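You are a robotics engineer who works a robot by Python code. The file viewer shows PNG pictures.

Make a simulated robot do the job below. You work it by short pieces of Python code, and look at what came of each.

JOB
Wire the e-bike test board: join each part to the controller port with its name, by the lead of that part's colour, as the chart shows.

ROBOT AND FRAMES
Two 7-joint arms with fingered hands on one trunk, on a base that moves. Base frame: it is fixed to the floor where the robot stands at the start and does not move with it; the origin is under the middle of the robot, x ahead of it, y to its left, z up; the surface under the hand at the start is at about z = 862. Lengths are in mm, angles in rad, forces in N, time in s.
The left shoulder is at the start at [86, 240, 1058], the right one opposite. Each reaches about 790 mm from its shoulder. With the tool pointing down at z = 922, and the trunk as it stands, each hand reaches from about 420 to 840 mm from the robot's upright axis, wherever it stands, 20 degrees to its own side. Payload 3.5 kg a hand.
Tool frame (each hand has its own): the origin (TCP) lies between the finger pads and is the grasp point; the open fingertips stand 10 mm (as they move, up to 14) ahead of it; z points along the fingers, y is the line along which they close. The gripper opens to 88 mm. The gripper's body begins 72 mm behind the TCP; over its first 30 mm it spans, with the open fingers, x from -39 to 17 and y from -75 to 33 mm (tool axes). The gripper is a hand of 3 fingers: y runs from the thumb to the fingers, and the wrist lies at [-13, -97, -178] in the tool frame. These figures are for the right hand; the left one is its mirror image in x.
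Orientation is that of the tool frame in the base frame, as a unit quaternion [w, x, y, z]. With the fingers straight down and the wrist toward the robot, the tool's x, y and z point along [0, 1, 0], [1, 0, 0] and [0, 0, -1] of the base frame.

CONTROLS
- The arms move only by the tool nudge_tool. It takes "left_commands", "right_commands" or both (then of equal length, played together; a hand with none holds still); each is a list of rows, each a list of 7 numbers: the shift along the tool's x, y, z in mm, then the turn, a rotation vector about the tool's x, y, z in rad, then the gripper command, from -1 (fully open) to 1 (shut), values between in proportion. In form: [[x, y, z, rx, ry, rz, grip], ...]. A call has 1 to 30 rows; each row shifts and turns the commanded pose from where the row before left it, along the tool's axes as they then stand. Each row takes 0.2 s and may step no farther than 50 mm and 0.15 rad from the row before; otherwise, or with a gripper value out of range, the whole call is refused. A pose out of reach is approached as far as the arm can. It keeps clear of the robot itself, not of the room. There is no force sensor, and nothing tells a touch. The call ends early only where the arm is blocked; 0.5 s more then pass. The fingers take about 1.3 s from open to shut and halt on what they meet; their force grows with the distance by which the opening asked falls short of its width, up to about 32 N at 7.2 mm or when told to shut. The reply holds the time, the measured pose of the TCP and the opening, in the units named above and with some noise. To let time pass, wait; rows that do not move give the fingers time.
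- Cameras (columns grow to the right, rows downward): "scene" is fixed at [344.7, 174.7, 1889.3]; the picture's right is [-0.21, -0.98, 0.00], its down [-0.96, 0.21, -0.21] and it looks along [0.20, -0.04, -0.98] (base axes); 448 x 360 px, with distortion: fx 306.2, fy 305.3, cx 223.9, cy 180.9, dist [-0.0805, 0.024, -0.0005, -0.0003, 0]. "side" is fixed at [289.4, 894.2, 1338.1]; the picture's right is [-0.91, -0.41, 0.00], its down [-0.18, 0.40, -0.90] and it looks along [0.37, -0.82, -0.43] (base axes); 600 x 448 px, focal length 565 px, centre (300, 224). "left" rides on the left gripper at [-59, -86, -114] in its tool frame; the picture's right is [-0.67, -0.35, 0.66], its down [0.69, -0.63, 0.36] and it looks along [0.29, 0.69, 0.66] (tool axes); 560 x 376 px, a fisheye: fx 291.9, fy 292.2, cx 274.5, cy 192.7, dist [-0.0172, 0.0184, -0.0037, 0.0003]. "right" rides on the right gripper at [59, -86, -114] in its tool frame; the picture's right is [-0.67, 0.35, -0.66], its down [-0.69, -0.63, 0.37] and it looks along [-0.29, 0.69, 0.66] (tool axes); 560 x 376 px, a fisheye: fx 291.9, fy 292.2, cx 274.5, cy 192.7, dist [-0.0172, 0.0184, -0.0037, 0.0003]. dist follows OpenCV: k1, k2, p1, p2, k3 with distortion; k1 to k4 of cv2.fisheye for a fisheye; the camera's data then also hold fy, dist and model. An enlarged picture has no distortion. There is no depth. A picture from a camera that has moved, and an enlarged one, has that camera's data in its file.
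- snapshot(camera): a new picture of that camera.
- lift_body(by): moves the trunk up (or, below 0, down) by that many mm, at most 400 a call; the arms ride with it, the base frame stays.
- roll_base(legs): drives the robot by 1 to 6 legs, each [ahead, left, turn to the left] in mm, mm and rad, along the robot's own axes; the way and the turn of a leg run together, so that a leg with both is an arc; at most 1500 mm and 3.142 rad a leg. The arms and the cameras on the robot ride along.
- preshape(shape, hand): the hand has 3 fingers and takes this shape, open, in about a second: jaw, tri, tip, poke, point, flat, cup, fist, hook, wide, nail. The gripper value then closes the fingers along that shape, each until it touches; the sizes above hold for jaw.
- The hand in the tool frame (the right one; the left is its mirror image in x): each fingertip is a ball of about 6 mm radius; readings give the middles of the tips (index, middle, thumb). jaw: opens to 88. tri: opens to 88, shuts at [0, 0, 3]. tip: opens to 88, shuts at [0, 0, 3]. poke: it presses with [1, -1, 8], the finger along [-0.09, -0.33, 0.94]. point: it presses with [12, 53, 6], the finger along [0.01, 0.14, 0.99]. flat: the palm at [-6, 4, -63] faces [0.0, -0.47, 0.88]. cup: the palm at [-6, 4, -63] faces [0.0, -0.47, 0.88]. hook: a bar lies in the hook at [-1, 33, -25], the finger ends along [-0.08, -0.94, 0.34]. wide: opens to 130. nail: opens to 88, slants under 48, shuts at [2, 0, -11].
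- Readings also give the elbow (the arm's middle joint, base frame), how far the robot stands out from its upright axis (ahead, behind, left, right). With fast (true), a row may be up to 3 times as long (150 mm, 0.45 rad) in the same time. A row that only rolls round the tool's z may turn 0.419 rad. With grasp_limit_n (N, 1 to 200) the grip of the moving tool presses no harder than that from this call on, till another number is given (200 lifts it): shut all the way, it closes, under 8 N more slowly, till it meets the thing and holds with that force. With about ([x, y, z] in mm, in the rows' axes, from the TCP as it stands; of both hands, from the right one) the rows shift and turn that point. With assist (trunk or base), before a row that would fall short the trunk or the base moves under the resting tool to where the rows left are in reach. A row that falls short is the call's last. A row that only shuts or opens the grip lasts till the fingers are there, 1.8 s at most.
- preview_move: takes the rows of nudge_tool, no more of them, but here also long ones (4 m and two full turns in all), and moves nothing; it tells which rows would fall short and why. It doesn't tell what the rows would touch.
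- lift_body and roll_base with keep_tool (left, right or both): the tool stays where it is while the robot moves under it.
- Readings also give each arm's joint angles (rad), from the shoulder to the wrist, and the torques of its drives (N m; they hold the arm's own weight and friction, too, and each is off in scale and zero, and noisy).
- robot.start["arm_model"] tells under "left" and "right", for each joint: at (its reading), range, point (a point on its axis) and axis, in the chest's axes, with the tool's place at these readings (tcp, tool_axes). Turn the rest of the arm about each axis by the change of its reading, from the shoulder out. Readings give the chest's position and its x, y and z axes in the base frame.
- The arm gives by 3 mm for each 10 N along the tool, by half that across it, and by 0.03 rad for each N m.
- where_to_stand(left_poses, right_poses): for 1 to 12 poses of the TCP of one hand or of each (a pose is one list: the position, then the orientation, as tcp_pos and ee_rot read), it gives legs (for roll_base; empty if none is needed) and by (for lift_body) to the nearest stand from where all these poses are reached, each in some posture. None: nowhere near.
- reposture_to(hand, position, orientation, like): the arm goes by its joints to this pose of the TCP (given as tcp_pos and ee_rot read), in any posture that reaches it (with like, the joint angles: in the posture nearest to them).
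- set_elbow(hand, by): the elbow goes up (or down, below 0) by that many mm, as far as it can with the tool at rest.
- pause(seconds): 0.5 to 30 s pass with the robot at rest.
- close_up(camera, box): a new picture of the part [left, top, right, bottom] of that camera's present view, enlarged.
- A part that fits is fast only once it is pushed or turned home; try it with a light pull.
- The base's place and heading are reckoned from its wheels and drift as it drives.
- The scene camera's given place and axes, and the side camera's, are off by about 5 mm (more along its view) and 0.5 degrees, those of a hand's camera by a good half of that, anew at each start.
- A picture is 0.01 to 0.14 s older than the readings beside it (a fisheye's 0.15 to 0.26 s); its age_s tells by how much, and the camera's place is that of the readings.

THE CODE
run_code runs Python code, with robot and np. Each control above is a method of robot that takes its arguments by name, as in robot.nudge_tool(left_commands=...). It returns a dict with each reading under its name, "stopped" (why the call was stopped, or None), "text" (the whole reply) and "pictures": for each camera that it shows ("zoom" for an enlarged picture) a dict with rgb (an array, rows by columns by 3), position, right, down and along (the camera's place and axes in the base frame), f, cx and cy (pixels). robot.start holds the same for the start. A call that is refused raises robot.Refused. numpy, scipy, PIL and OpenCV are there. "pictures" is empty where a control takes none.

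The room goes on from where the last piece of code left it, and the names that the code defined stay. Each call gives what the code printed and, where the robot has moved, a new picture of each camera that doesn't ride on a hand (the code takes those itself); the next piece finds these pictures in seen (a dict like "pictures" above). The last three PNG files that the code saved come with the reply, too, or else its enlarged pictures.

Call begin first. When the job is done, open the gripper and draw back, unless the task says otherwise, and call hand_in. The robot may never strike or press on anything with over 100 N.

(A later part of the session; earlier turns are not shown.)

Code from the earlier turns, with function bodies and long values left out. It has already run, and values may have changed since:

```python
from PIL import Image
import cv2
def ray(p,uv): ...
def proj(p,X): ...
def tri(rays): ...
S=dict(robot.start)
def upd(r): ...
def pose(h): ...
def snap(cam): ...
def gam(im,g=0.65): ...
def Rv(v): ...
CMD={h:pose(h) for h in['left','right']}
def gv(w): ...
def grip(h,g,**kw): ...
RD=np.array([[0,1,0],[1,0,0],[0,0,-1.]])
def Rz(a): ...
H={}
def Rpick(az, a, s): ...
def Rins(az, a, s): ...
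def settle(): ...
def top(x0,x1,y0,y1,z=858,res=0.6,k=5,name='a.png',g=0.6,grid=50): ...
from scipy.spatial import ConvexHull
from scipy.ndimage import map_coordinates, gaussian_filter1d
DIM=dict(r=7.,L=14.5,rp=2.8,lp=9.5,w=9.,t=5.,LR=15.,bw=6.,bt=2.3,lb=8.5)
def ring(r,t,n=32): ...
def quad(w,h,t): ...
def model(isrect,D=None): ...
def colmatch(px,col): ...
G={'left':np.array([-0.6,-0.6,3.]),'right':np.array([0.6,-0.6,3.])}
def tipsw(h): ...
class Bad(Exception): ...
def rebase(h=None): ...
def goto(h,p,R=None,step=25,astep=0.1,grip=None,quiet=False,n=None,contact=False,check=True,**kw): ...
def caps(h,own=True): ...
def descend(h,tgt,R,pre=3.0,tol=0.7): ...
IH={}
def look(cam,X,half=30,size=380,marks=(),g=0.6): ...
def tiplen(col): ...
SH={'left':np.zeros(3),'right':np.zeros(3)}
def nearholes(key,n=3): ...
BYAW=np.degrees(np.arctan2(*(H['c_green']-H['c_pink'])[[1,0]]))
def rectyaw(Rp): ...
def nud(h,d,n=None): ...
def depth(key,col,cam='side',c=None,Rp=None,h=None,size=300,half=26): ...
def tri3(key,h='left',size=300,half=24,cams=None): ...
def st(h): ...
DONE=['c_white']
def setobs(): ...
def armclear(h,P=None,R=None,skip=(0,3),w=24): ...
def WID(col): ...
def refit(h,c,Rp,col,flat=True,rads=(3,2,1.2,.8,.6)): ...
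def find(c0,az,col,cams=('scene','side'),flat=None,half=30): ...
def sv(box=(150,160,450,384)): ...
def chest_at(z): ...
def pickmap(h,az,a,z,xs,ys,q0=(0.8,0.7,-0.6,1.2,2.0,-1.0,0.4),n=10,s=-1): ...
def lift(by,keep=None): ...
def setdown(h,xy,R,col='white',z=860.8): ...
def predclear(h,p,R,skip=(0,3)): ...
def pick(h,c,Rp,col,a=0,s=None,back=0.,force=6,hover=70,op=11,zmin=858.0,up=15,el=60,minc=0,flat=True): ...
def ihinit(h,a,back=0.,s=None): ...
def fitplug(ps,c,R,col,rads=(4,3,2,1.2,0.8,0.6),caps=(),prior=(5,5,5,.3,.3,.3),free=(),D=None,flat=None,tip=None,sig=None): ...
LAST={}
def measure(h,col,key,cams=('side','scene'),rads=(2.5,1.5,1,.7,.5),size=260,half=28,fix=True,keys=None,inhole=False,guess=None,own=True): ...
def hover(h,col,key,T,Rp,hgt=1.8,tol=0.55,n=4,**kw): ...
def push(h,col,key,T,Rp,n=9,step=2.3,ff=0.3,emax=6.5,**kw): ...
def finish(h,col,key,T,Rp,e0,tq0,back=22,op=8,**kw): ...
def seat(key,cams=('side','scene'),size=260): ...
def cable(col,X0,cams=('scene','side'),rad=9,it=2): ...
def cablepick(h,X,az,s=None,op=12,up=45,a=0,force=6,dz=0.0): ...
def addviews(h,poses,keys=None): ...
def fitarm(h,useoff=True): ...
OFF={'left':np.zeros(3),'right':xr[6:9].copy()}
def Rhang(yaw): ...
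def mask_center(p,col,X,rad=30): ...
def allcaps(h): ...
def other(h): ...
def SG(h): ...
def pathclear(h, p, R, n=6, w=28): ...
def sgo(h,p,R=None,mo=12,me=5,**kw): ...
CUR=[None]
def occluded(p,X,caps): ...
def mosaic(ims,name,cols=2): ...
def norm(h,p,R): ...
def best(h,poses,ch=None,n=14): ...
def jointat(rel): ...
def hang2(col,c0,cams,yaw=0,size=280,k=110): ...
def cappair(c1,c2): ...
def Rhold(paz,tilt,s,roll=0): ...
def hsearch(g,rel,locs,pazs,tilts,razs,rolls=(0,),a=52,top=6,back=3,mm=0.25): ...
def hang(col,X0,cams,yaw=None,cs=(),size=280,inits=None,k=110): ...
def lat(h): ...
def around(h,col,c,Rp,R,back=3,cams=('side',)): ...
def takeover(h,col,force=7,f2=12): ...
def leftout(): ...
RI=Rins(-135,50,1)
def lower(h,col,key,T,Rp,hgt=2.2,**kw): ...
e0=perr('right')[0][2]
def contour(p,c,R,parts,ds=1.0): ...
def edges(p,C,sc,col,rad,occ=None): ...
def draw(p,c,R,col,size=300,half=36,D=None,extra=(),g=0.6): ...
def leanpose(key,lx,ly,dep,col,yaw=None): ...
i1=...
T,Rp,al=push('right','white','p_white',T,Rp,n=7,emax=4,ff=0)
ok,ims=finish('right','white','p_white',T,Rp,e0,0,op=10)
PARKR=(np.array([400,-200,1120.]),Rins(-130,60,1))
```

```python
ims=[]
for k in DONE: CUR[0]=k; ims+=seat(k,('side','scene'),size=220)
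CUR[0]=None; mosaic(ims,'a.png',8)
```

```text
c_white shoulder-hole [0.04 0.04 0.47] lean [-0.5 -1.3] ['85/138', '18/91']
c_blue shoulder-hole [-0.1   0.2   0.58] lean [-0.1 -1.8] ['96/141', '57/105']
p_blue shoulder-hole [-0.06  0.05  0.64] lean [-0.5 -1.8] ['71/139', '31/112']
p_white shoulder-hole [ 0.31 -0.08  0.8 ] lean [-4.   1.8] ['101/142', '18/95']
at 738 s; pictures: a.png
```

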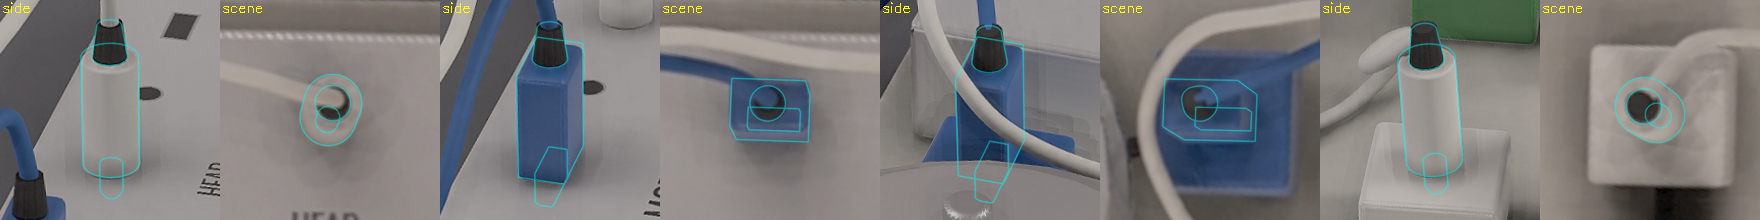

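```python
def model(isrect,D=None):
    D=D or DIM
    if not isrect:
        return [np.r_[ring(D['r'],-D['L']),ring(D['r'],D['L'])], np.r_[ring(D['rp'],D['L']),ring(D['rp'],D['L']+D['lp']-1.5),ring(D['rp']-1.0,D['L']+D['lp'])], np.r_[ring(3.9,-D['L']),ring(2.8,-D['L']-9.1)]]
    return [np.r_[quad(D['w'],D['t'],-D['LR']),quad(D['w'],D['t'],D['LR'])], np.r_[quad(D['bw'],D['bt'],D['LR']),quad(D['bw'],D['bt'],D['LR']+D['lb']-1.2),quad(D['bw']-.8,D['bt']-.8,D['LR']+D['lb'])], np.r_[ring(3.9,-D['LR']),ring(2.8,-D['LR']-9.1)]]
for k in DONE: CUR[0]=k; seat(k,('side','scene'),size=220)
CUR[0]=None
lift(-70,'both')
print(sgo('left',(600,330,1040),Rpick(0,30,1)))
X,d,ims=cable('red',(706,327,854),('scene','side','left'),rad=8)
az=np.degrees(np.arctan2(*(d*np.sign(d[0]))[[1,0]])); print(az)
cablepick('left',X,az,s=1,op=14,up=70,a=28)
P,RR=pose('left'); mosaic(ims[:2]+[look('left',P+[25,0,-20],60,300),look('side',P+[25,0,-20],70,300)],'a.png',5)
```

```text
c_white shoulder-hole [0.05 0.04 0.32] lean [-0.4 -1. ] ['88/140', '18/90']
c_blue shoulder-hole [-0.08  0.2   0.44] lean [-0.1 -1.7] ['96/143', '56/104']
p_blue shoulder-hole [-0.01  0.05  0.4 ] lean [-0.3 -1.7] ['76/142', '32/112']
p_white shoulder-hole [ 0.32 -0.05  0.62] lean [-3.9  1.6] ['111/144', '22/94']
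trunk [27.4, 0.7, 1111.3] [-191.0, 263.0] [ 489.   471.1 1181.6] [ 401.4 -201.7 1122.4]
(360.1, 161.6)
cable [705.1 328.1 855.6] [-1.    0.05 -0.05] cond [1.6  0.67 0.01]
-2.6500462635777122
([(62.9, 'cam', 'table'), (65.1, 'fore', 'shaft'), (71.7, 'upper', 'a_p_white')], 0.29, 0.0)
down: off [ 0.9  1.4 -0.6] cmd [-0.2  1.5  0.8] tips z [856.3 857.9]
w 0.1
at 760 s; pictures: scene, side, a.png
```

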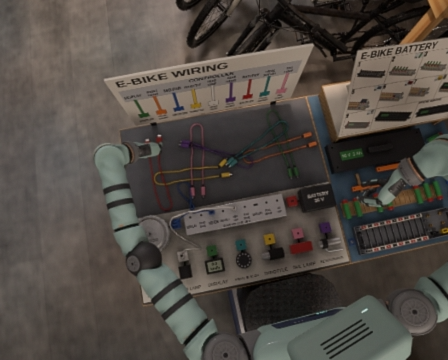

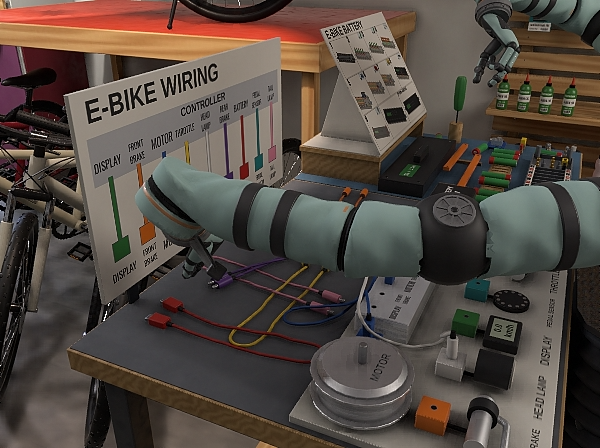

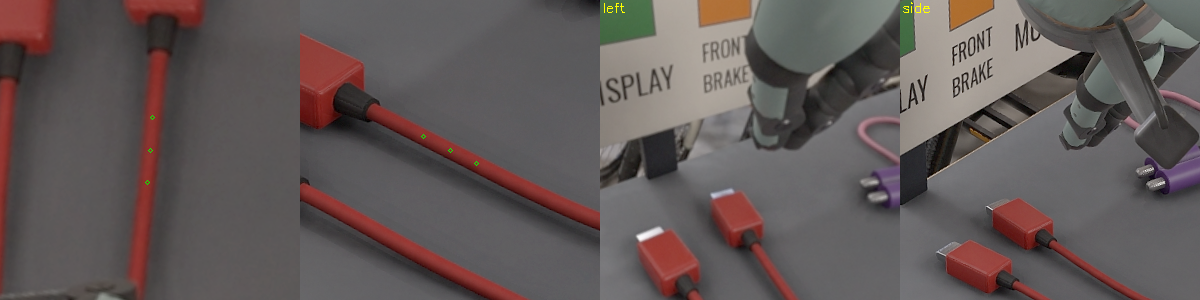

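```python
R=Rpick(az,28,1); tgt=np.array([X[0]+3,X[1],857.6])-R@G['left']
grip('left',gv(14)); goto('left',tgt+[0,0,25],R,step=12,quiet=True); descend('left',tgt,R,tol=1.0); settle()
mosaic([look('left',X,25,400,marks=[X]+list(tipsw('left')[[0,2]])),look('side',X,25,400,marks=[X]+list(tipsw('left')[[0,2]])),look('scene',X,25,400,marks=[X]+list(tipsw('left')[[0,2]]))],'a.png',3)
```

```text
down: off [-1.2 -0.1  0.2] cmd [0.5 1.  0. ] tips z [857.8 858.7]
at 767 s; pictures: scene, side, a.png
```

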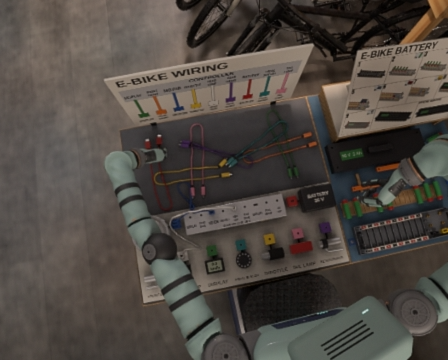

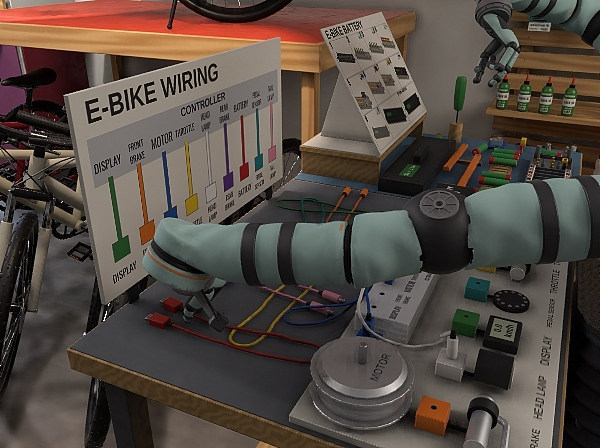

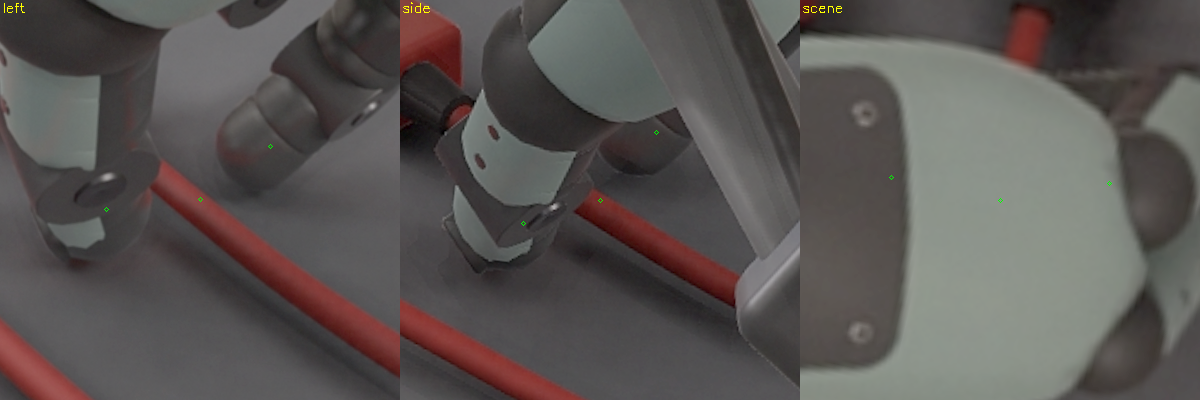

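```python
print(grip('left',1,grasp_limit_n=14)); upd(robot.pause(seconds=1)); print(S['left_grip_width'],S['left_fingertips']); ims=[look('left',X,25,350),look('side',X,25,350)]
goto('left',CMD['left'][0]+[0,0,12],step=3,quiet=True); settle(); ims+=[look('left',X+[0,0,10],25,350),look('side',X+[0,0,10],25,350)]
mosaic(ims,'a.png',4)
```

```text
0.2
0.2 [[-1.0, 2.2, 3.2], [7.4, -2.1, -44.7], [0.3, -3.2, 3.3]]
at 771 s; pictures: scene, side, a.png
```

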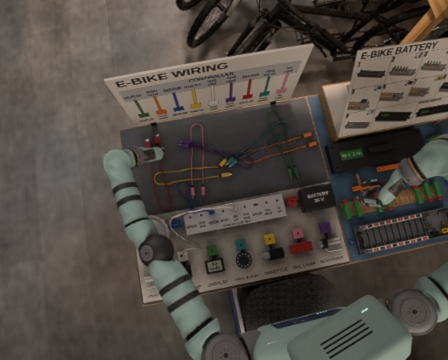

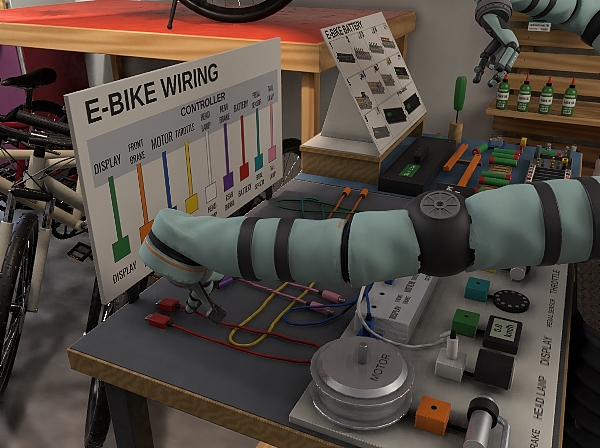

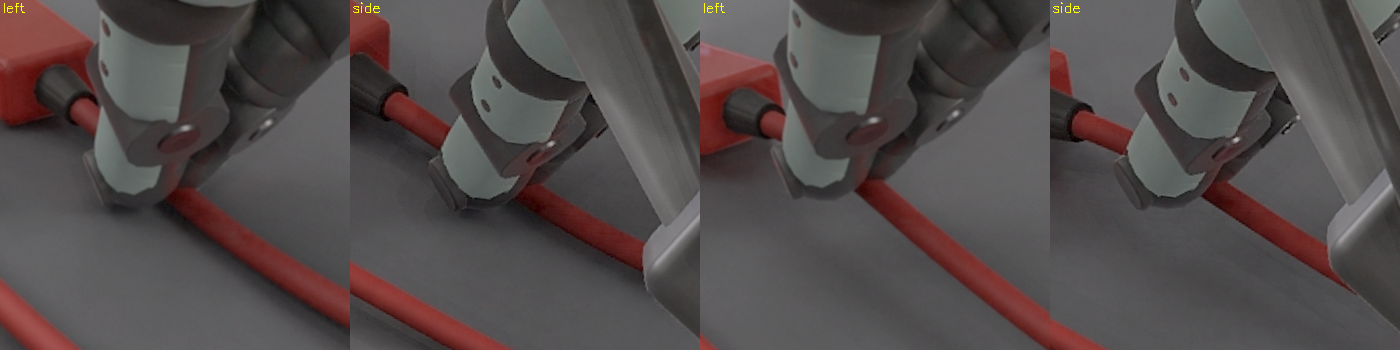

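```python
def cablepick(h,X,az,s=None,op=14,up=70,a=0,force=14,dz=0.0,hover=110):
    s=s or (-1 if h=='left' else 1); R=Rpick(az,a,s); tgt=np.array([X[0],X[1],max(X[2]+dz,857.6)])-R@G[h]
    grip(h,gv(op)); sgo(h,tgt+[0,0,hover],R); pc=predclear(h,tgt,R); print(pc)
    if pc[0][0][0]<0: raise Bad('clearance')
    goto(h,tgt+[0,0,25],R,step=12,quiet=True); descend(h,tgt,R,tol=1.0)
    grip(h,1,grasp_limit_n=force); upd(robot.pause(seconds=1.0))
    if S[h+'_grip_width']>2: nud(h,[0,0,1.2]); upd(robot.pause(seconds=1.0))
    w=S[h+'_grip_width']; goto(h,CMD[h][0]+[0,0,12],step=3,quiet=True); goto(h,CMD[h][0]+[0,0,up-12],step=8,quiet=True); settle(); print('w',w,S[h+'_grip_width'])
def hanging(h,col,paz,dist=22,cams=('side','left'),yaw=None):
    P,RR=pose(h); X0=P+RR@G[h]+[dist*np.cos(np.radians(paz)),dist*np.sin(np.radians(paz)),-23]
    c,Rp,ims=hang(col,X0,cams,yaw=yaw,cs=caps(h),size=260); off=OFF[h]+LAST['moved'].get(h,0); rel=RR.T@(c-off+[0,0,22.5]-P); print('joint in tool',rel.round(1)); return c,Rp,ims,rel
goto('left',CMD['left'][0]+[-10,0,65],step=8); settle()
c,Rp,ims,jt=hanging('left','red',az,yaw=88); mosaic(ims,'a.png',4)
def jointat(rel): return rel
o=hsearch('left',jt,[(500,60,1030),(460,100,1040)],[-120,-100,-80,-60],[0,12,25,37],[-92],rolls=(0,15,30),top=5,a=55)
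```

```text
left at [698.1 327.  936.5] err [ 0.4 -1.5 -1. ] [-0.  -0.1 -0.1] w 0.2
hang [743.6 313.  898.2] lean [-10.1  -8.1] yaw 107.9 ['18/153', '21/162'] [array([ 0.3,  1.9, -1.5])]
joint in tool [33.6 13.3 34.5]
([24.7, 8.0, 8.0], ((500, 60, 1030), -60, 25, 30), -92, 0.49, 0.76) [ 1.6  1.1 -0.8  2.   2.4 -1.8 -0.8] [ 1.8  0.4 -1.1  1.  -1.5  2.1  0.1]
([26.6, 8.0, 8.0], ((500, 60, 1030), -60, 37, 30), -92, 0.43, 0.76) [ 1.2  0.9 -0.4  2.1  2.2 -1.8 -0.8] [ 1.8  0.4 -1.1  1.  -1.5  2.1  0.1]
([34.7, 3.0, 3.0], ((500, 60, 1030), -80, 37, 30), -92, 0.4, 0.76) [ 1.3  1.  -0.5  1.9  2.5 -1.8 -1.3] [ 1.8  0.4 -1.1  1.  -1.5  2.1  0.1]
([31.9, 3.0, 8.0], ((500, 60, 1030), -60, 37, 15), -92, 0.39, 0.76) [ 1.2  0.9 -0.4  1.9  2.5 -1.9 -0.9] [ 1.8  0.4 -1.1  1.  -1.5  2.1  0.1]
([24.7, 8.0, 8.0], ((460, 100, 1040), -60, 25, 30), -92, 0.39, 0.89) [ 1.5  1.2 -0.7  2.1  2.5 -1.8 -0.8] [ 1.9  0.5 -1.4  1.1 -1.   1.8  0.3]
at 774 s; pictures: scene, side, a.png
```

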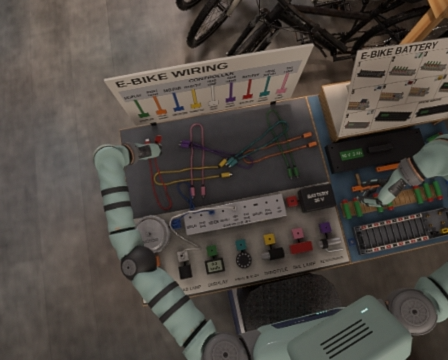

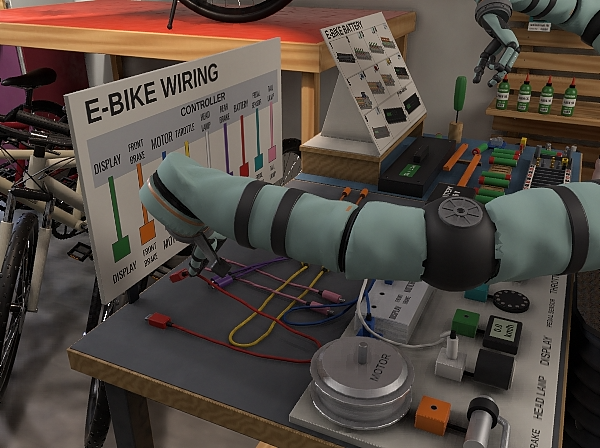

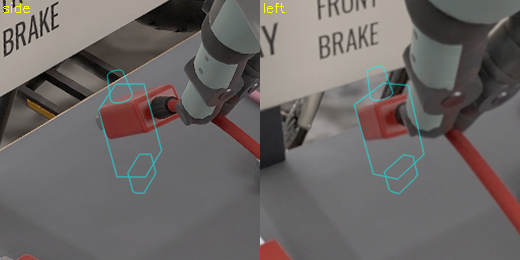

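```python
print(sgo('left',(640,260,1040),Rpick(-10,20,1),step=15))
print(sgo('left',(580,180,1080),Rpick(-30,-25,1),step=15,astep=0.07)); upd(robot.pause(seconds=2))
P,RR=pose('left'); ims=[look(cm,P+[5,-5,-30],55,300) for cm in('side','right','left')]
print(sgo('left',(580,180,1080),Rpick(-30,5,1),step=15,astep=0.07)); upd(robot.pause(seconds=2))
ims+=[look(cm,P+[5,-5,-30],55,300) for cm in('side','right','left')]; mosaic(ims,'a.png',6)
```

```text
(359.6, 108.0)
Traceback (most recent call last):
  File "code113", line 2, in <module>
    print(sgo('left',(580,180,1080),Rpick(-30,-25,1),step=15,astep=0.07)); upd(robot.pause(seconds=2))
          ~~~^^^^^^^^^^^^^^^^^^^^^^^^^^^^^^^^^^^^^^^^^^^^^^^^^^^^^^^^^^^
  File "code78", line 15, in sgo
    goto(h,p,R,quiet=True,**kw); return dm,em
    ~~~~^^^^^^^^^^^^^^^^^^^^^^^
  File "code20", line 11, in goto
    if not t.startswith('every row'): raise Bad(t)
                                      ^^^^^^^^^^^^
Bad: left hand would fall short: row 8, 9, 10, 11, 12, 13 (row 8: joint 5, 6 at its end (1 is at the shoulder); short by 6.0 mm and 0.052 rad; no clear posture reaches the last pose from here; it does with the base 100.0 mm ahead and 0.0 to the left; with assist the robot looks for a place from which the rows are in reach)
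left fingertips at the last pose, as now bent (base frame): [[576.0, 180.0, 1078.0], [605.0, 168.0, 1121.0], [580.0, 184.0, 1076.0]]
at 777 s; pictures: scene, side
```

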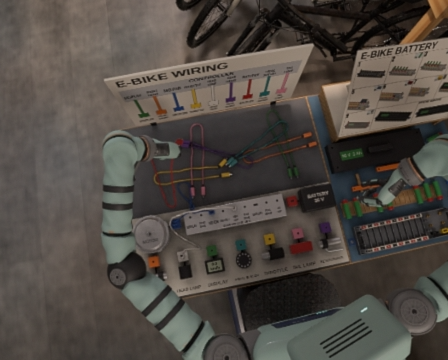

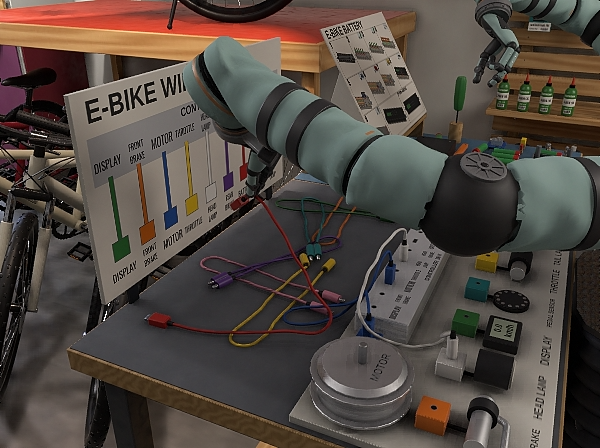

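```python
print(sgo('left',(580,200,1070),Rpick(50,10,1),step=15,astep=0.07))
print(sgo('left',(550,150,1080),Rpick(70,-25,1),step=15,astep=0.07)); upd(robot.pause(seconds=2)); print(S['left_joint angles'])
P,RR=pose('left'); ims=[look(cm,P+[0,0,-30],55,300) for cm in('side','right','left')]; mosaic(ims,'a.png',6)
```

```text
(358.4, 155.8)
(351.5, 173.9)
[1.634, 1.316, -1.11, 1.777, 2.105, -1.131, 0.965]
at 787 s; pictures: scene, side, a.png
```

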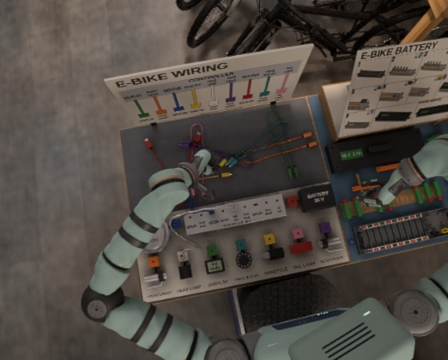

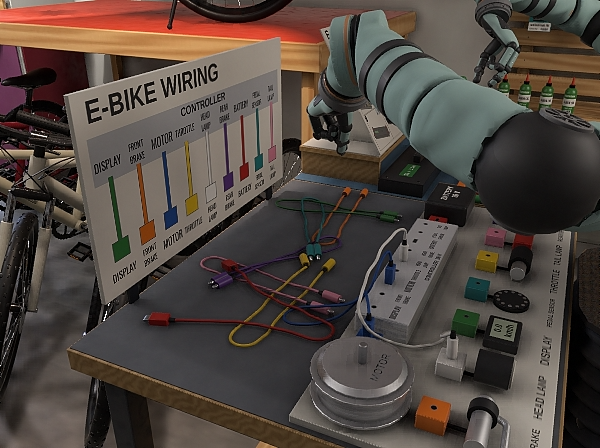

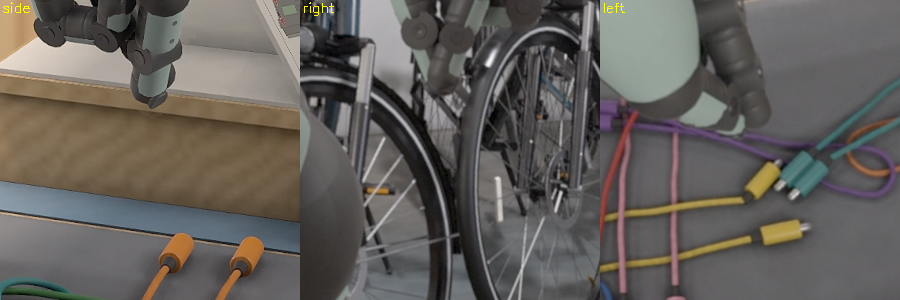

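```python
print(sgo('left',(450,400,1130),Rz(-20)@RD))
_=top(480,810,-30,460,res=0.5,k=5,name='a.png')
mosaic([look('side',(720,225,860),45,400),look('left',(720,225,860),45,400)],'b.png')
```

```text
(359.2, 173.6)
at 795 s; pictures: scene, side, a.png, b.png
```

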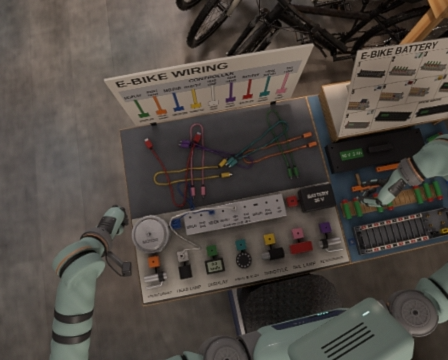

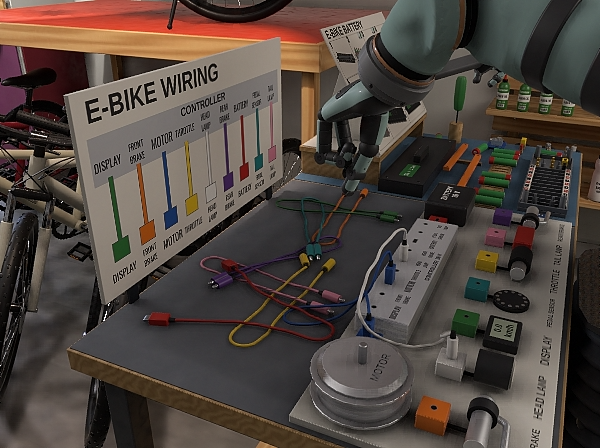

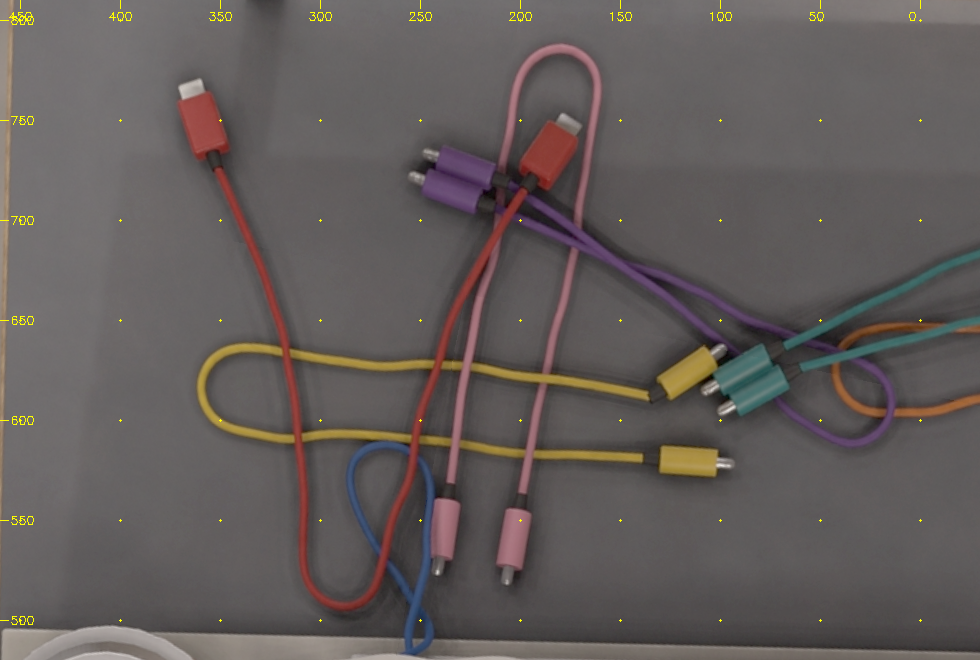

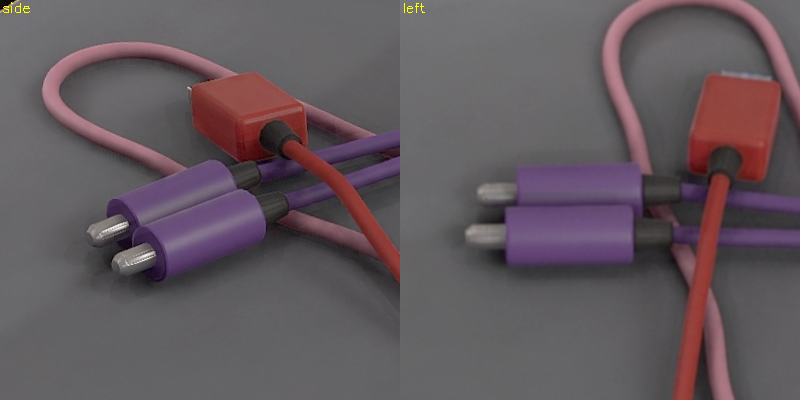

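```python
def trunk(z,keep='both'):
    by=z-S['chest position'][2]
    if abs(by)>15: r=upd(robot.lift_body(by=float(np.clip(by*0.96,-400,400)),keep_tool=keep)); rebase(); print('trunk z',S['chest position'][2])
c,Rp,ims=find((748,359),16,'red',cams=('scene','side'),flat=856.3)
print(sgo('left',(620,350,1020),Rpick(10,30,1)))
ims+=pick('left',c,Rp,'red',a=36,s=1,force=10,el=0,hover=50,up=25); mosaic(ims,'a.png',4)
```

```text
found red [747.7 357.7 856.3] az 18.9 pitch 0.1 roll -0.1 ['70/111', '90/110']
(359.8, 145.2)
([(43.4, 'm', 'chart'), (43.9, 'm', 'chart'), (47.7, 'cam', 'table')], 0.53, 0.0) [337.3, 400.9, 1079.4]
([(43.4, 'm', 'chart'), (43.9, 'm', 'chart'), (47.7, 'cam', 'table')], 0.54, 0.0) [338.2, 392.1, 1057.9]
refit [-0.1  0.7  0. ] 17.3 ['58/72']
down: off [-0.1  0.1 -1.4] cmd [0.2 1.6 0.7] tips z [856.8 857.7]
w 15.4 15.4
in tool [-2.2 -1.   2.9] a=34.7 side=-2.2 tip [16.2 -1.9 15.6] ['42/74'] w 15.4 | world dir [0.93 0.36 0.02]
at 814 s; pictures: scene, side, a.png
```

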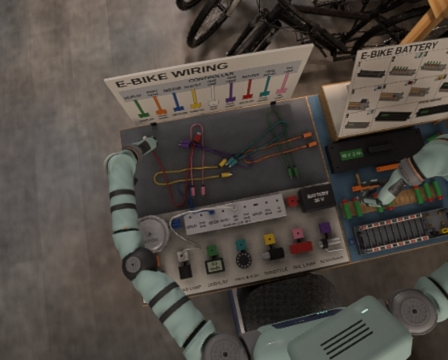

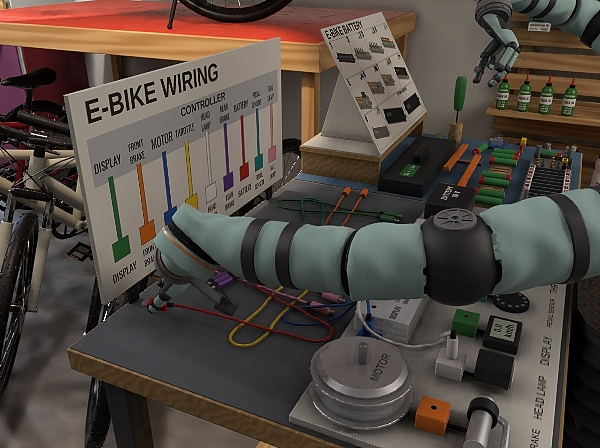

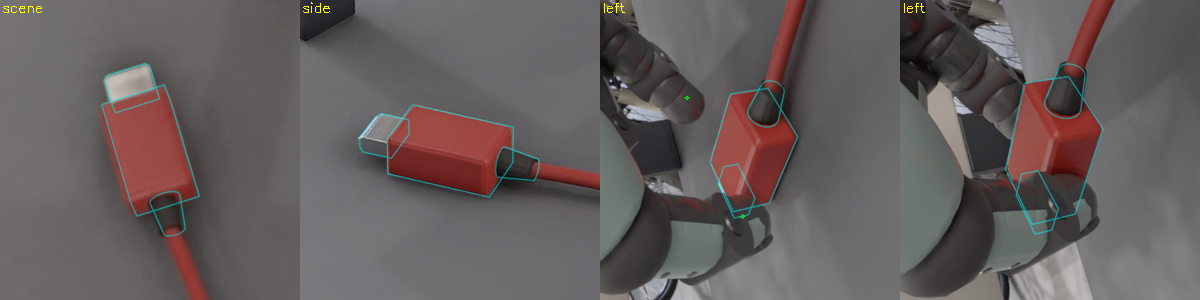

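```python
print(sgo('left',(670,300,1050),Rpick(5,45,1),step=15)); trunk(1290)
print(sgo('left',(660,220,1250),Rpick(-10,65,1),step=15)); print(sgo('left',(680,200,1400),Rpick(-15,75,1),step=8)); settle(); ims=[look('side',(690,200,890),80,300)]
print(sgo('left',(590,60,1430),Rpick(-20,75,1),step=8)); upd(robot.pause(seconds=3)); print(S['left_joint angles'],S['left_grip_width'])
print(sgo('right',(470,-130,1050),Rins(-125,55,1)))
P,RR=pose('left'); ims+=[look('side',P-[0,0,500],80,300),look('right',P-[0,0,500],80,300)]; mosaic(ims,'a.png',4)
```

```text
(360.3, 56.9)
trunk z 1287.0
(363.7, 134.1)
(362.2, 187.6)
(348.6, 280.7)
[1.576, 1.011, -0.911, 1.538, 2.089, -0.738, -1.36] 15.4
(323.9, 60.1)
at 841 s; pictures: scene, side, a.png
```

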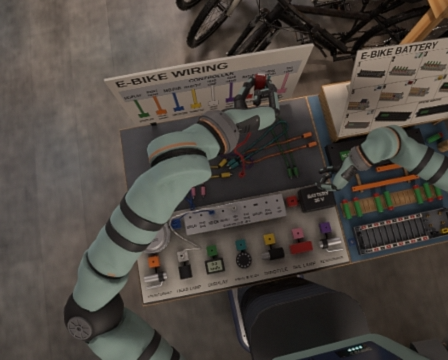

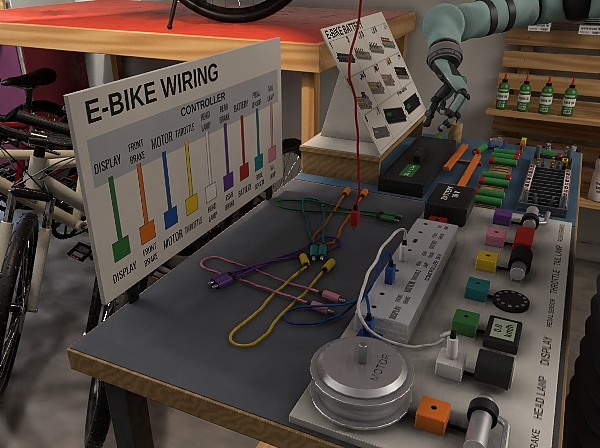

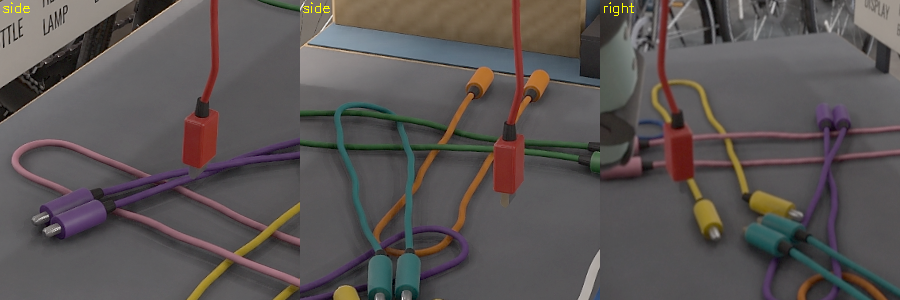

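```python
def findhang(col,h,cams,guess=None,k=220):
    P,RR=pose(h); X0=P-[0,0,500] if guess is None else np.array(guess,float); ps=hang2(col,X0,cams,k=k)
    us=[mask_center(p,col,X0,rad=75) for p in ps]; rs=[ray(p,u) for p,u in zip(ps,us) if u is not None]
    if len(rs)>=2:
        X,e=tri(rs); print('rough',X.round(1),np.round(e,1))
        if max(e)<6: X0=X
    return hang(col,X0,cams,size=260)
def yawof(Rp): return float(np.degrees(np.arctan2(Rp[1,1],Rp[0,1])))
c,Rp,ims=findhang('red','left',('side','right')); mosaic(ims,'a.png',4)
azs=[(yawof(Rp)+90*k+180)%360-180 for k in range(4)]; m,Q=best('right',[(c,Rins(a_,58,1)) for a_ in azs]); print(np.round(azs),m,'even index = wide faces')
```

```text
rough [567.4  45.5 926.1] [10.7 10.7]
hang [590.7  61.2 926.5] lean [19.2  8. ] yaw 166.8 ['20/156', '44/181'] [array([2.1, 0.1, 1.6])]
[ -13.   77.  167. -103.] [-1.   -1.    0.42 -1.  ] even index = wide faces
at 845 s; pictures: a.png
```

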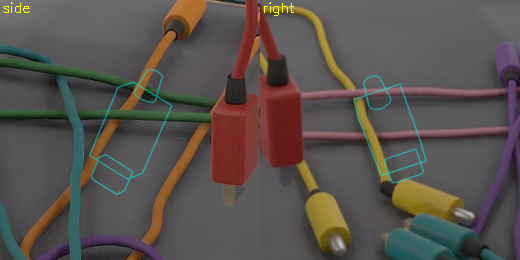

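```python
X0=np.array([567,45,926.])
for i in range(5):
    upd(robot.pause(seconds=3.3)); ps=hang2('red',X0,('side','right'),k=160); us=[mask_center(p,'red',X0,rad=50) for p in ps]; print(us,tri([ray(p,u) for p,u in zip(ps,us)]))
mosaic([(colmatch(p['rgb'].astype(np.float32),'red')[...,None]*0.7+0.3)*gam(p) for p in ps],'a.png')
```

```text
[array([323.67, 242.92]), array([322.06, 273.25])] (array([567.13,  45.67, 926.24]), [10.948673281391917, 10.948673281391807])
[array([323.75, 242.3 ]), array([321.5 , 273.59])] (array([567.23,  45.21, 926.25]), [10.92069372799048, 10.920693727990562])
[array([323.76, 242.58]), array([322. , 273.5])] (array([567.17,  45.51, 926.32]), [10.972240305879962, 10.972240305879986])
[array([321.3 , 243.08]), array([321.51, 273.62])] (array([567.69,  45.99, 926.05]), [10.70158441884808, 10.70158441884824])
[array([321.36, 243.07]), array([322. , 273.5])] (array([567.65,  46.02, 926.07]), [10.691916239965021, 10.691916239965071])
at 863 s; pictures: scene, side, a.png
```

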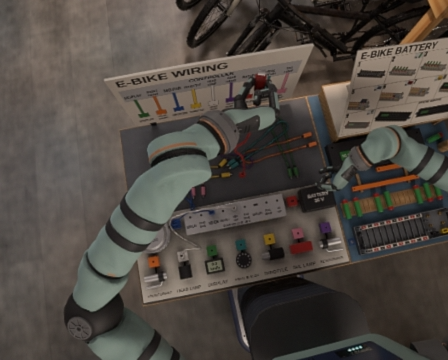

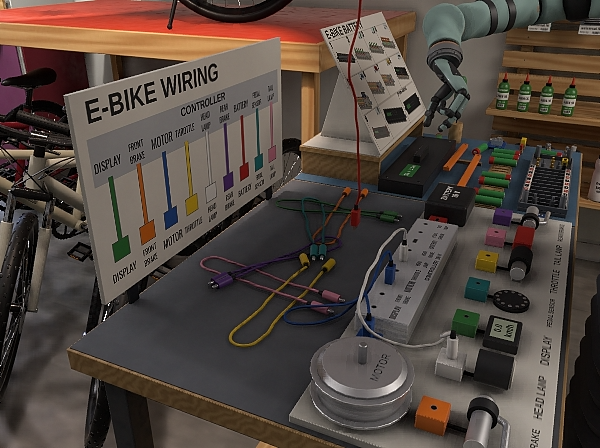

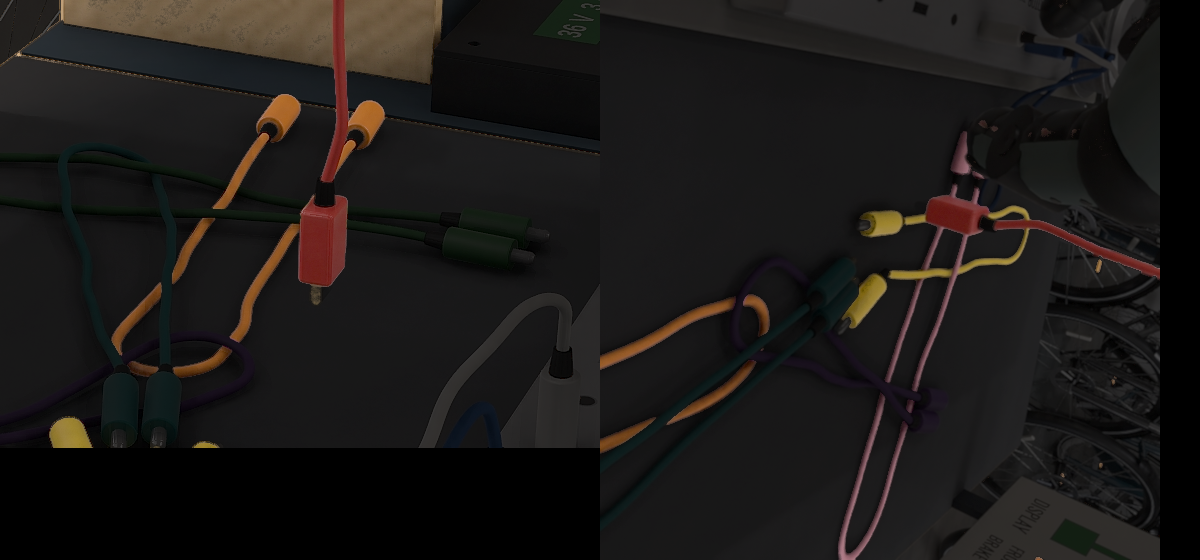

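```python
def huesat(px):
    a=px[...,0]-0.5*(px[...,1]+px[...,2]); b=0.866*(px[...,1]-px[...,2]); return np.degrees(np.arctan2(b,a)),np.hypot(a,b)/(px.max(-1)+6)
for p in ps:
    for nm,u in ({'red':(323,245),'orange':(280,116),'green':(478,247),'teal':(120,400),'yellow':(70,437)} if p['cam']=='side' else {'red':(357,215),'yellow':(280,222),'teal':(232,283),'pink':(362,158),'purple':(330,402),'orange':(120,305)}).items():
        px=p['rgb'][u[1]-2:u[1]+3,u[0]-2:u[0]+3].astype(np.float32).mean((0,1)); print(p['cam'],nm,px.round(),np.round(huesat(px),2))
HUE={'red':(2,10,.35),'orange':(24,11,.4),'yellow':(48,13,.4),'green':(122,28,.22),'teal':(178,22,.3),'blue':(-140,20,.33),'purple':(-88,25,.25),'pink':(-14,11,.22)}
def colmatch(px,col):
    if col=='white':
        hh,ss=huesat(px); return np.clip((px.mean(-1)-55)/30,0,1)*(ss<0.2)
    hh,ss=huesat(px); h0,dh,s0=HUE[col]; e=np.abs((hh-h0+180)%360-180)
    return np.clip((dh+2-e)/4,0,1)*np.clip((ss-s0)/0.08+0.5,0,1)
c,Rp,ims=findhang('red','left',('side','right')); mosaic(ims,'a.png',4)
azs=[(yawof(Rp)+90*k+180)%360-180 for k in range(4)]; m,Q=best('right',[(c,Rins(a_,58,1)) for a_ in azs]); print(np.round(azs),m,'even index = wide faces')
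```

```text
side red [74. 12. 10.] [1.74 0.78]
side orange [138.  64.  17.] [22.88  0.74]
side green [38. 58. 37.] [117.87   0.32]
side teal [25. 59. 59.] [179.94   0.52]
side yellow [123.  95.  25.] [43.68  0.67]
right red [60.  7.  5.] [1.94 0.81]
right yellow [116.  89.  18.] [44.34  0.72]
right teal [21. 51. 51.] [-179.87    0.52]
right pink [72. 40. 45.] [-7.29  0.38]
right purple [43. 26. 52.] [-80.98   0.39]
right orange [90. 41. 12.] [21.98  0.71]
rough [550.5  64.8 930.5] [0.1 0.1]
hang [550.2  64.1 932. ] lean [-0.1 -0.5] yaw 90.5 ['104/149', '114/164'] [array([-0. , -0.1, -0.3])]
[  90. -180.  -90.    0.] [-1.    0.62 -1.   -1.  ] even index = wide faces
at 867 s; pictures: a.png
```

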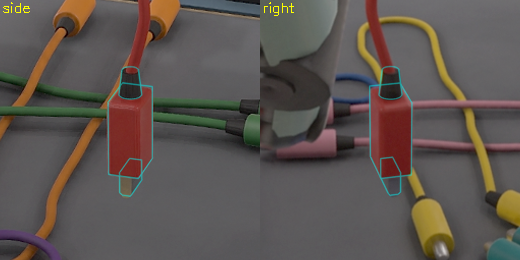

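```python
import inspect
print(pose('left')); print(pose('right'))
print(G); print(IH); print(LAST.keys())
```

```text
(array([ 588.7,   59.3, 1431.2]), array([[ 0.25, -0.35,  0.9 ],
       [-0.1 , -0.94, -0.34],
       [ 0.96, -0.  , -0.26]]))
(array([ 470. , -130.2, 1049.7]), array([[-0.47, -0.82,  0.33],
       [-0.68,  0.58,  0.46],
       [-0.57, -0.01, -0.82]]))
{'left': array([-0.6, -0.6,  3. ]), 'right': array([ 0.6, -0.6,  3. ])}
{'left': (array([-2.19, -1.01,  2.9 ]), array([[ 0.82, -0.04,  0.57],
       [-0.04, -1.  , -0.02],
       [ 0.57, -0.  , -0.82]])), 'right': (array([1.82, 3.87, 4.7 ]), array([[ 0.62, -0.57, -0.54],
       [-0.01,  0.69, -0.73],
       [ 0.78,  0.46,  0.42]]))}
dict_keys(['c', 'R', 'info', 'moved'])
at 867 s; pictures: none, as the robot has not moved
```

```python
a=snap('scene'); b=snap('side')
Image.fromarray(cv2.resize(gam(a,0.7),None,fx=2,fy=2)).save('a.png'); Image.fromarray(cv2.resize(gam(b,0.7),None,fx=2,fy=2)).save('b.png')
```

```text
at 870 s; pictures: a.png, b.png
```

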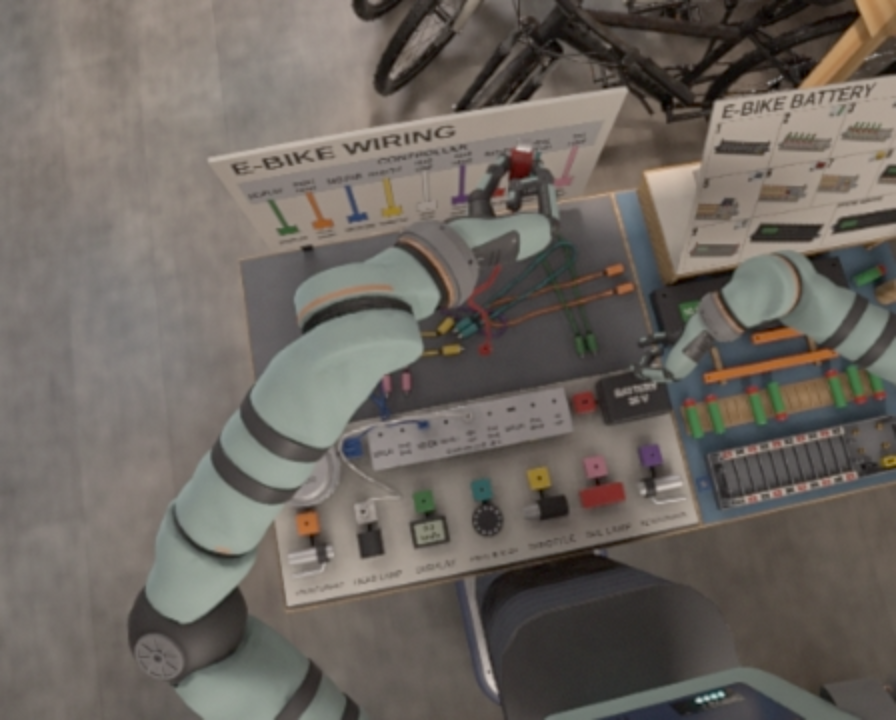

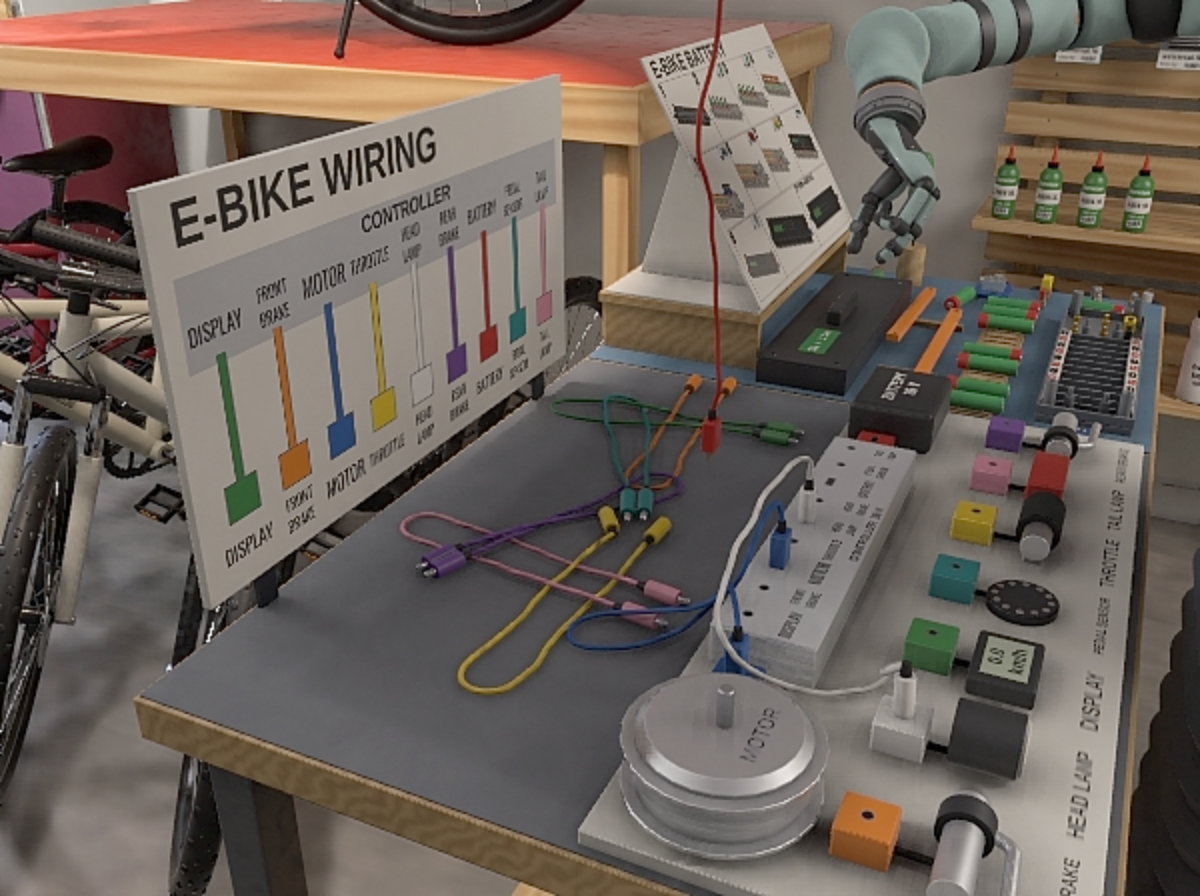

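```python
print(S['chest position'],S['trunk travel left (down, up)'])
PL,RL=pose('left'); rel=PL-c
locs=[(x,y,z) for x in (480,510,540) for y in (-80,-40,0,40) for z in (960,1000,1040)]
mR,_=best('right',[(np.array(l,float)+[0,0,5]-Rins(-90,57,1)@G['right'],Rins(-90,57,1)) for l in locs],n=10)
mL,_=best('left',[(np.array(l,float)+rel,RL) for l in locs],n=10)
for l,a_,b_ in zip(locs,mR,mL):
    if min(a_,b_)>0.1: print(l,round(a_,2),round(b_,2))
print(rel)
```

```text
[-19.1, -1.0, 1287.4] [-365.0, 89.0]
(480, -80, 960) 0.66 0.9
(480, -80, 1000) 0.79 1.0
(480, -80, 1040) 0.81 1.02
(480, -40, 960) 0.56 0.84
(480, -40, 1000) 0.72 0.94
(480, -40, 1040) 0.82 1.06
(480, 0, 960) 0.36 0.8
(480, 0, 1000) 0.59 0.9
(480, 0, 1040) 0.71 1.02
(480, 40, 1000) 0.33 0.87
(480, 40, 1040) 0.53 0.99
(510, -80, 1000) 0.24 1.05
(510, -80, 1040) 0.5 1.01
(510, -40, 1040) 0.34 0.97
[ 38.54  -4.8  499.2 ]
at 870 s; pictures: none, as the robot has not moved
```

```python
print(sgo('right',(470,-170,1080),Rins(-100,57,1)))
tg=np.array([480,-10,1010.])
print(sgo('left',CMD['left'][0]+[0,0,78],step=8)); print(sgo('left',tg+rel,step=4)); upd(robot.pause(seconds=8))
R=Rins(-90,57,1)
print(sgo('right',tg+[0,-70,25],R)); grip('right',gv(24)); upd(robot.pause(seconds=3))
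c,Rp,ims=findhang('red','left',('right','side','scene'),guess=tg); mosaic(ims,'a.png',3)
```

```text
(313.6, 34.7)
(315.5, 355.5)
(304.9, 403.4)
(286.5, 26.7)
rough [ 466.5  -29.5 1008.3] [24.9 21.1 44.2]
hang [ 481.1   -3.8 1009.6] lean [-0.1 -0.7] yaw 88.0 ['102/169', '118/151', '0/113'] [array([0.2, 0.5, 1. ])]
at 897 s; pictures: scene, side, a.png
```

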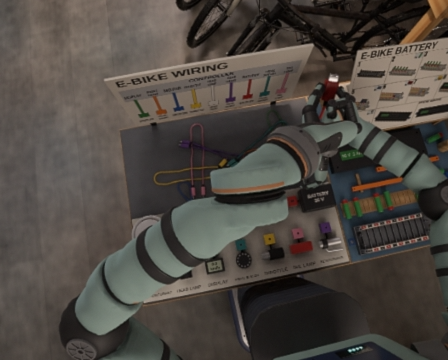

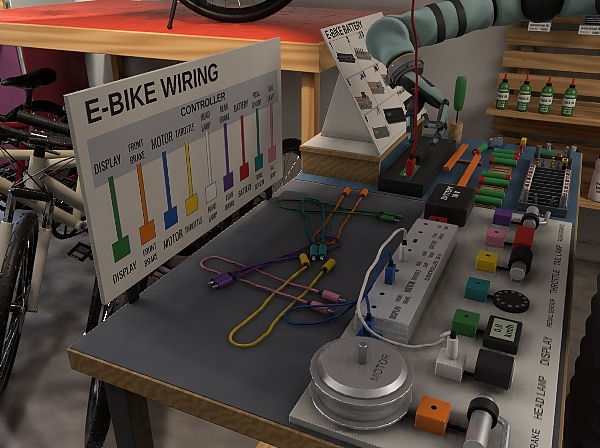

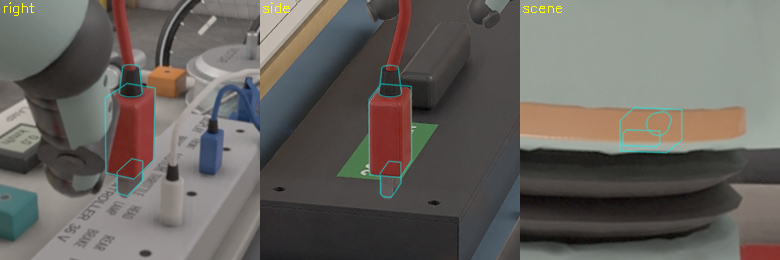

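```python
c,Rp,ims=hang('red',c,('right','side'),yaw=88)
R=Rins(-92,57,1)
c,Rp,i1=around('right','red',c,Rp,R,back=5.5)
i2=[look('right',c,35,280),look('side',c,35,280)]
mosaic(ims+i1+i2,'a.png',4); print(IH['right'][0].round(1), np.round(lat('right'),1))
```

```text
hang [ 481.    -3.4 1009.8] lean [-0.1 -0.9] yaw 88.0 ['102/170', '114/151'] [array([0.2, 0.7, 1.3])]
(283.5, 70.4)
hang [ 480.9   -2.8 1009.6] lean [ 0.1 -0.3] yaw 88.0 ['59/159', '112/151'] [array([0.6, 1.3, 1.8])]
clear (273.4, 115.2)
fine [1.8, 1.9, 1.8] [0.84 0.2  1.68] cmd off [0.74 0.43 2.  ]
[4.8 0.3 8.7] [-0.4  7.1  0.9]
at 904 s; pictures: scene, side, a.png
```

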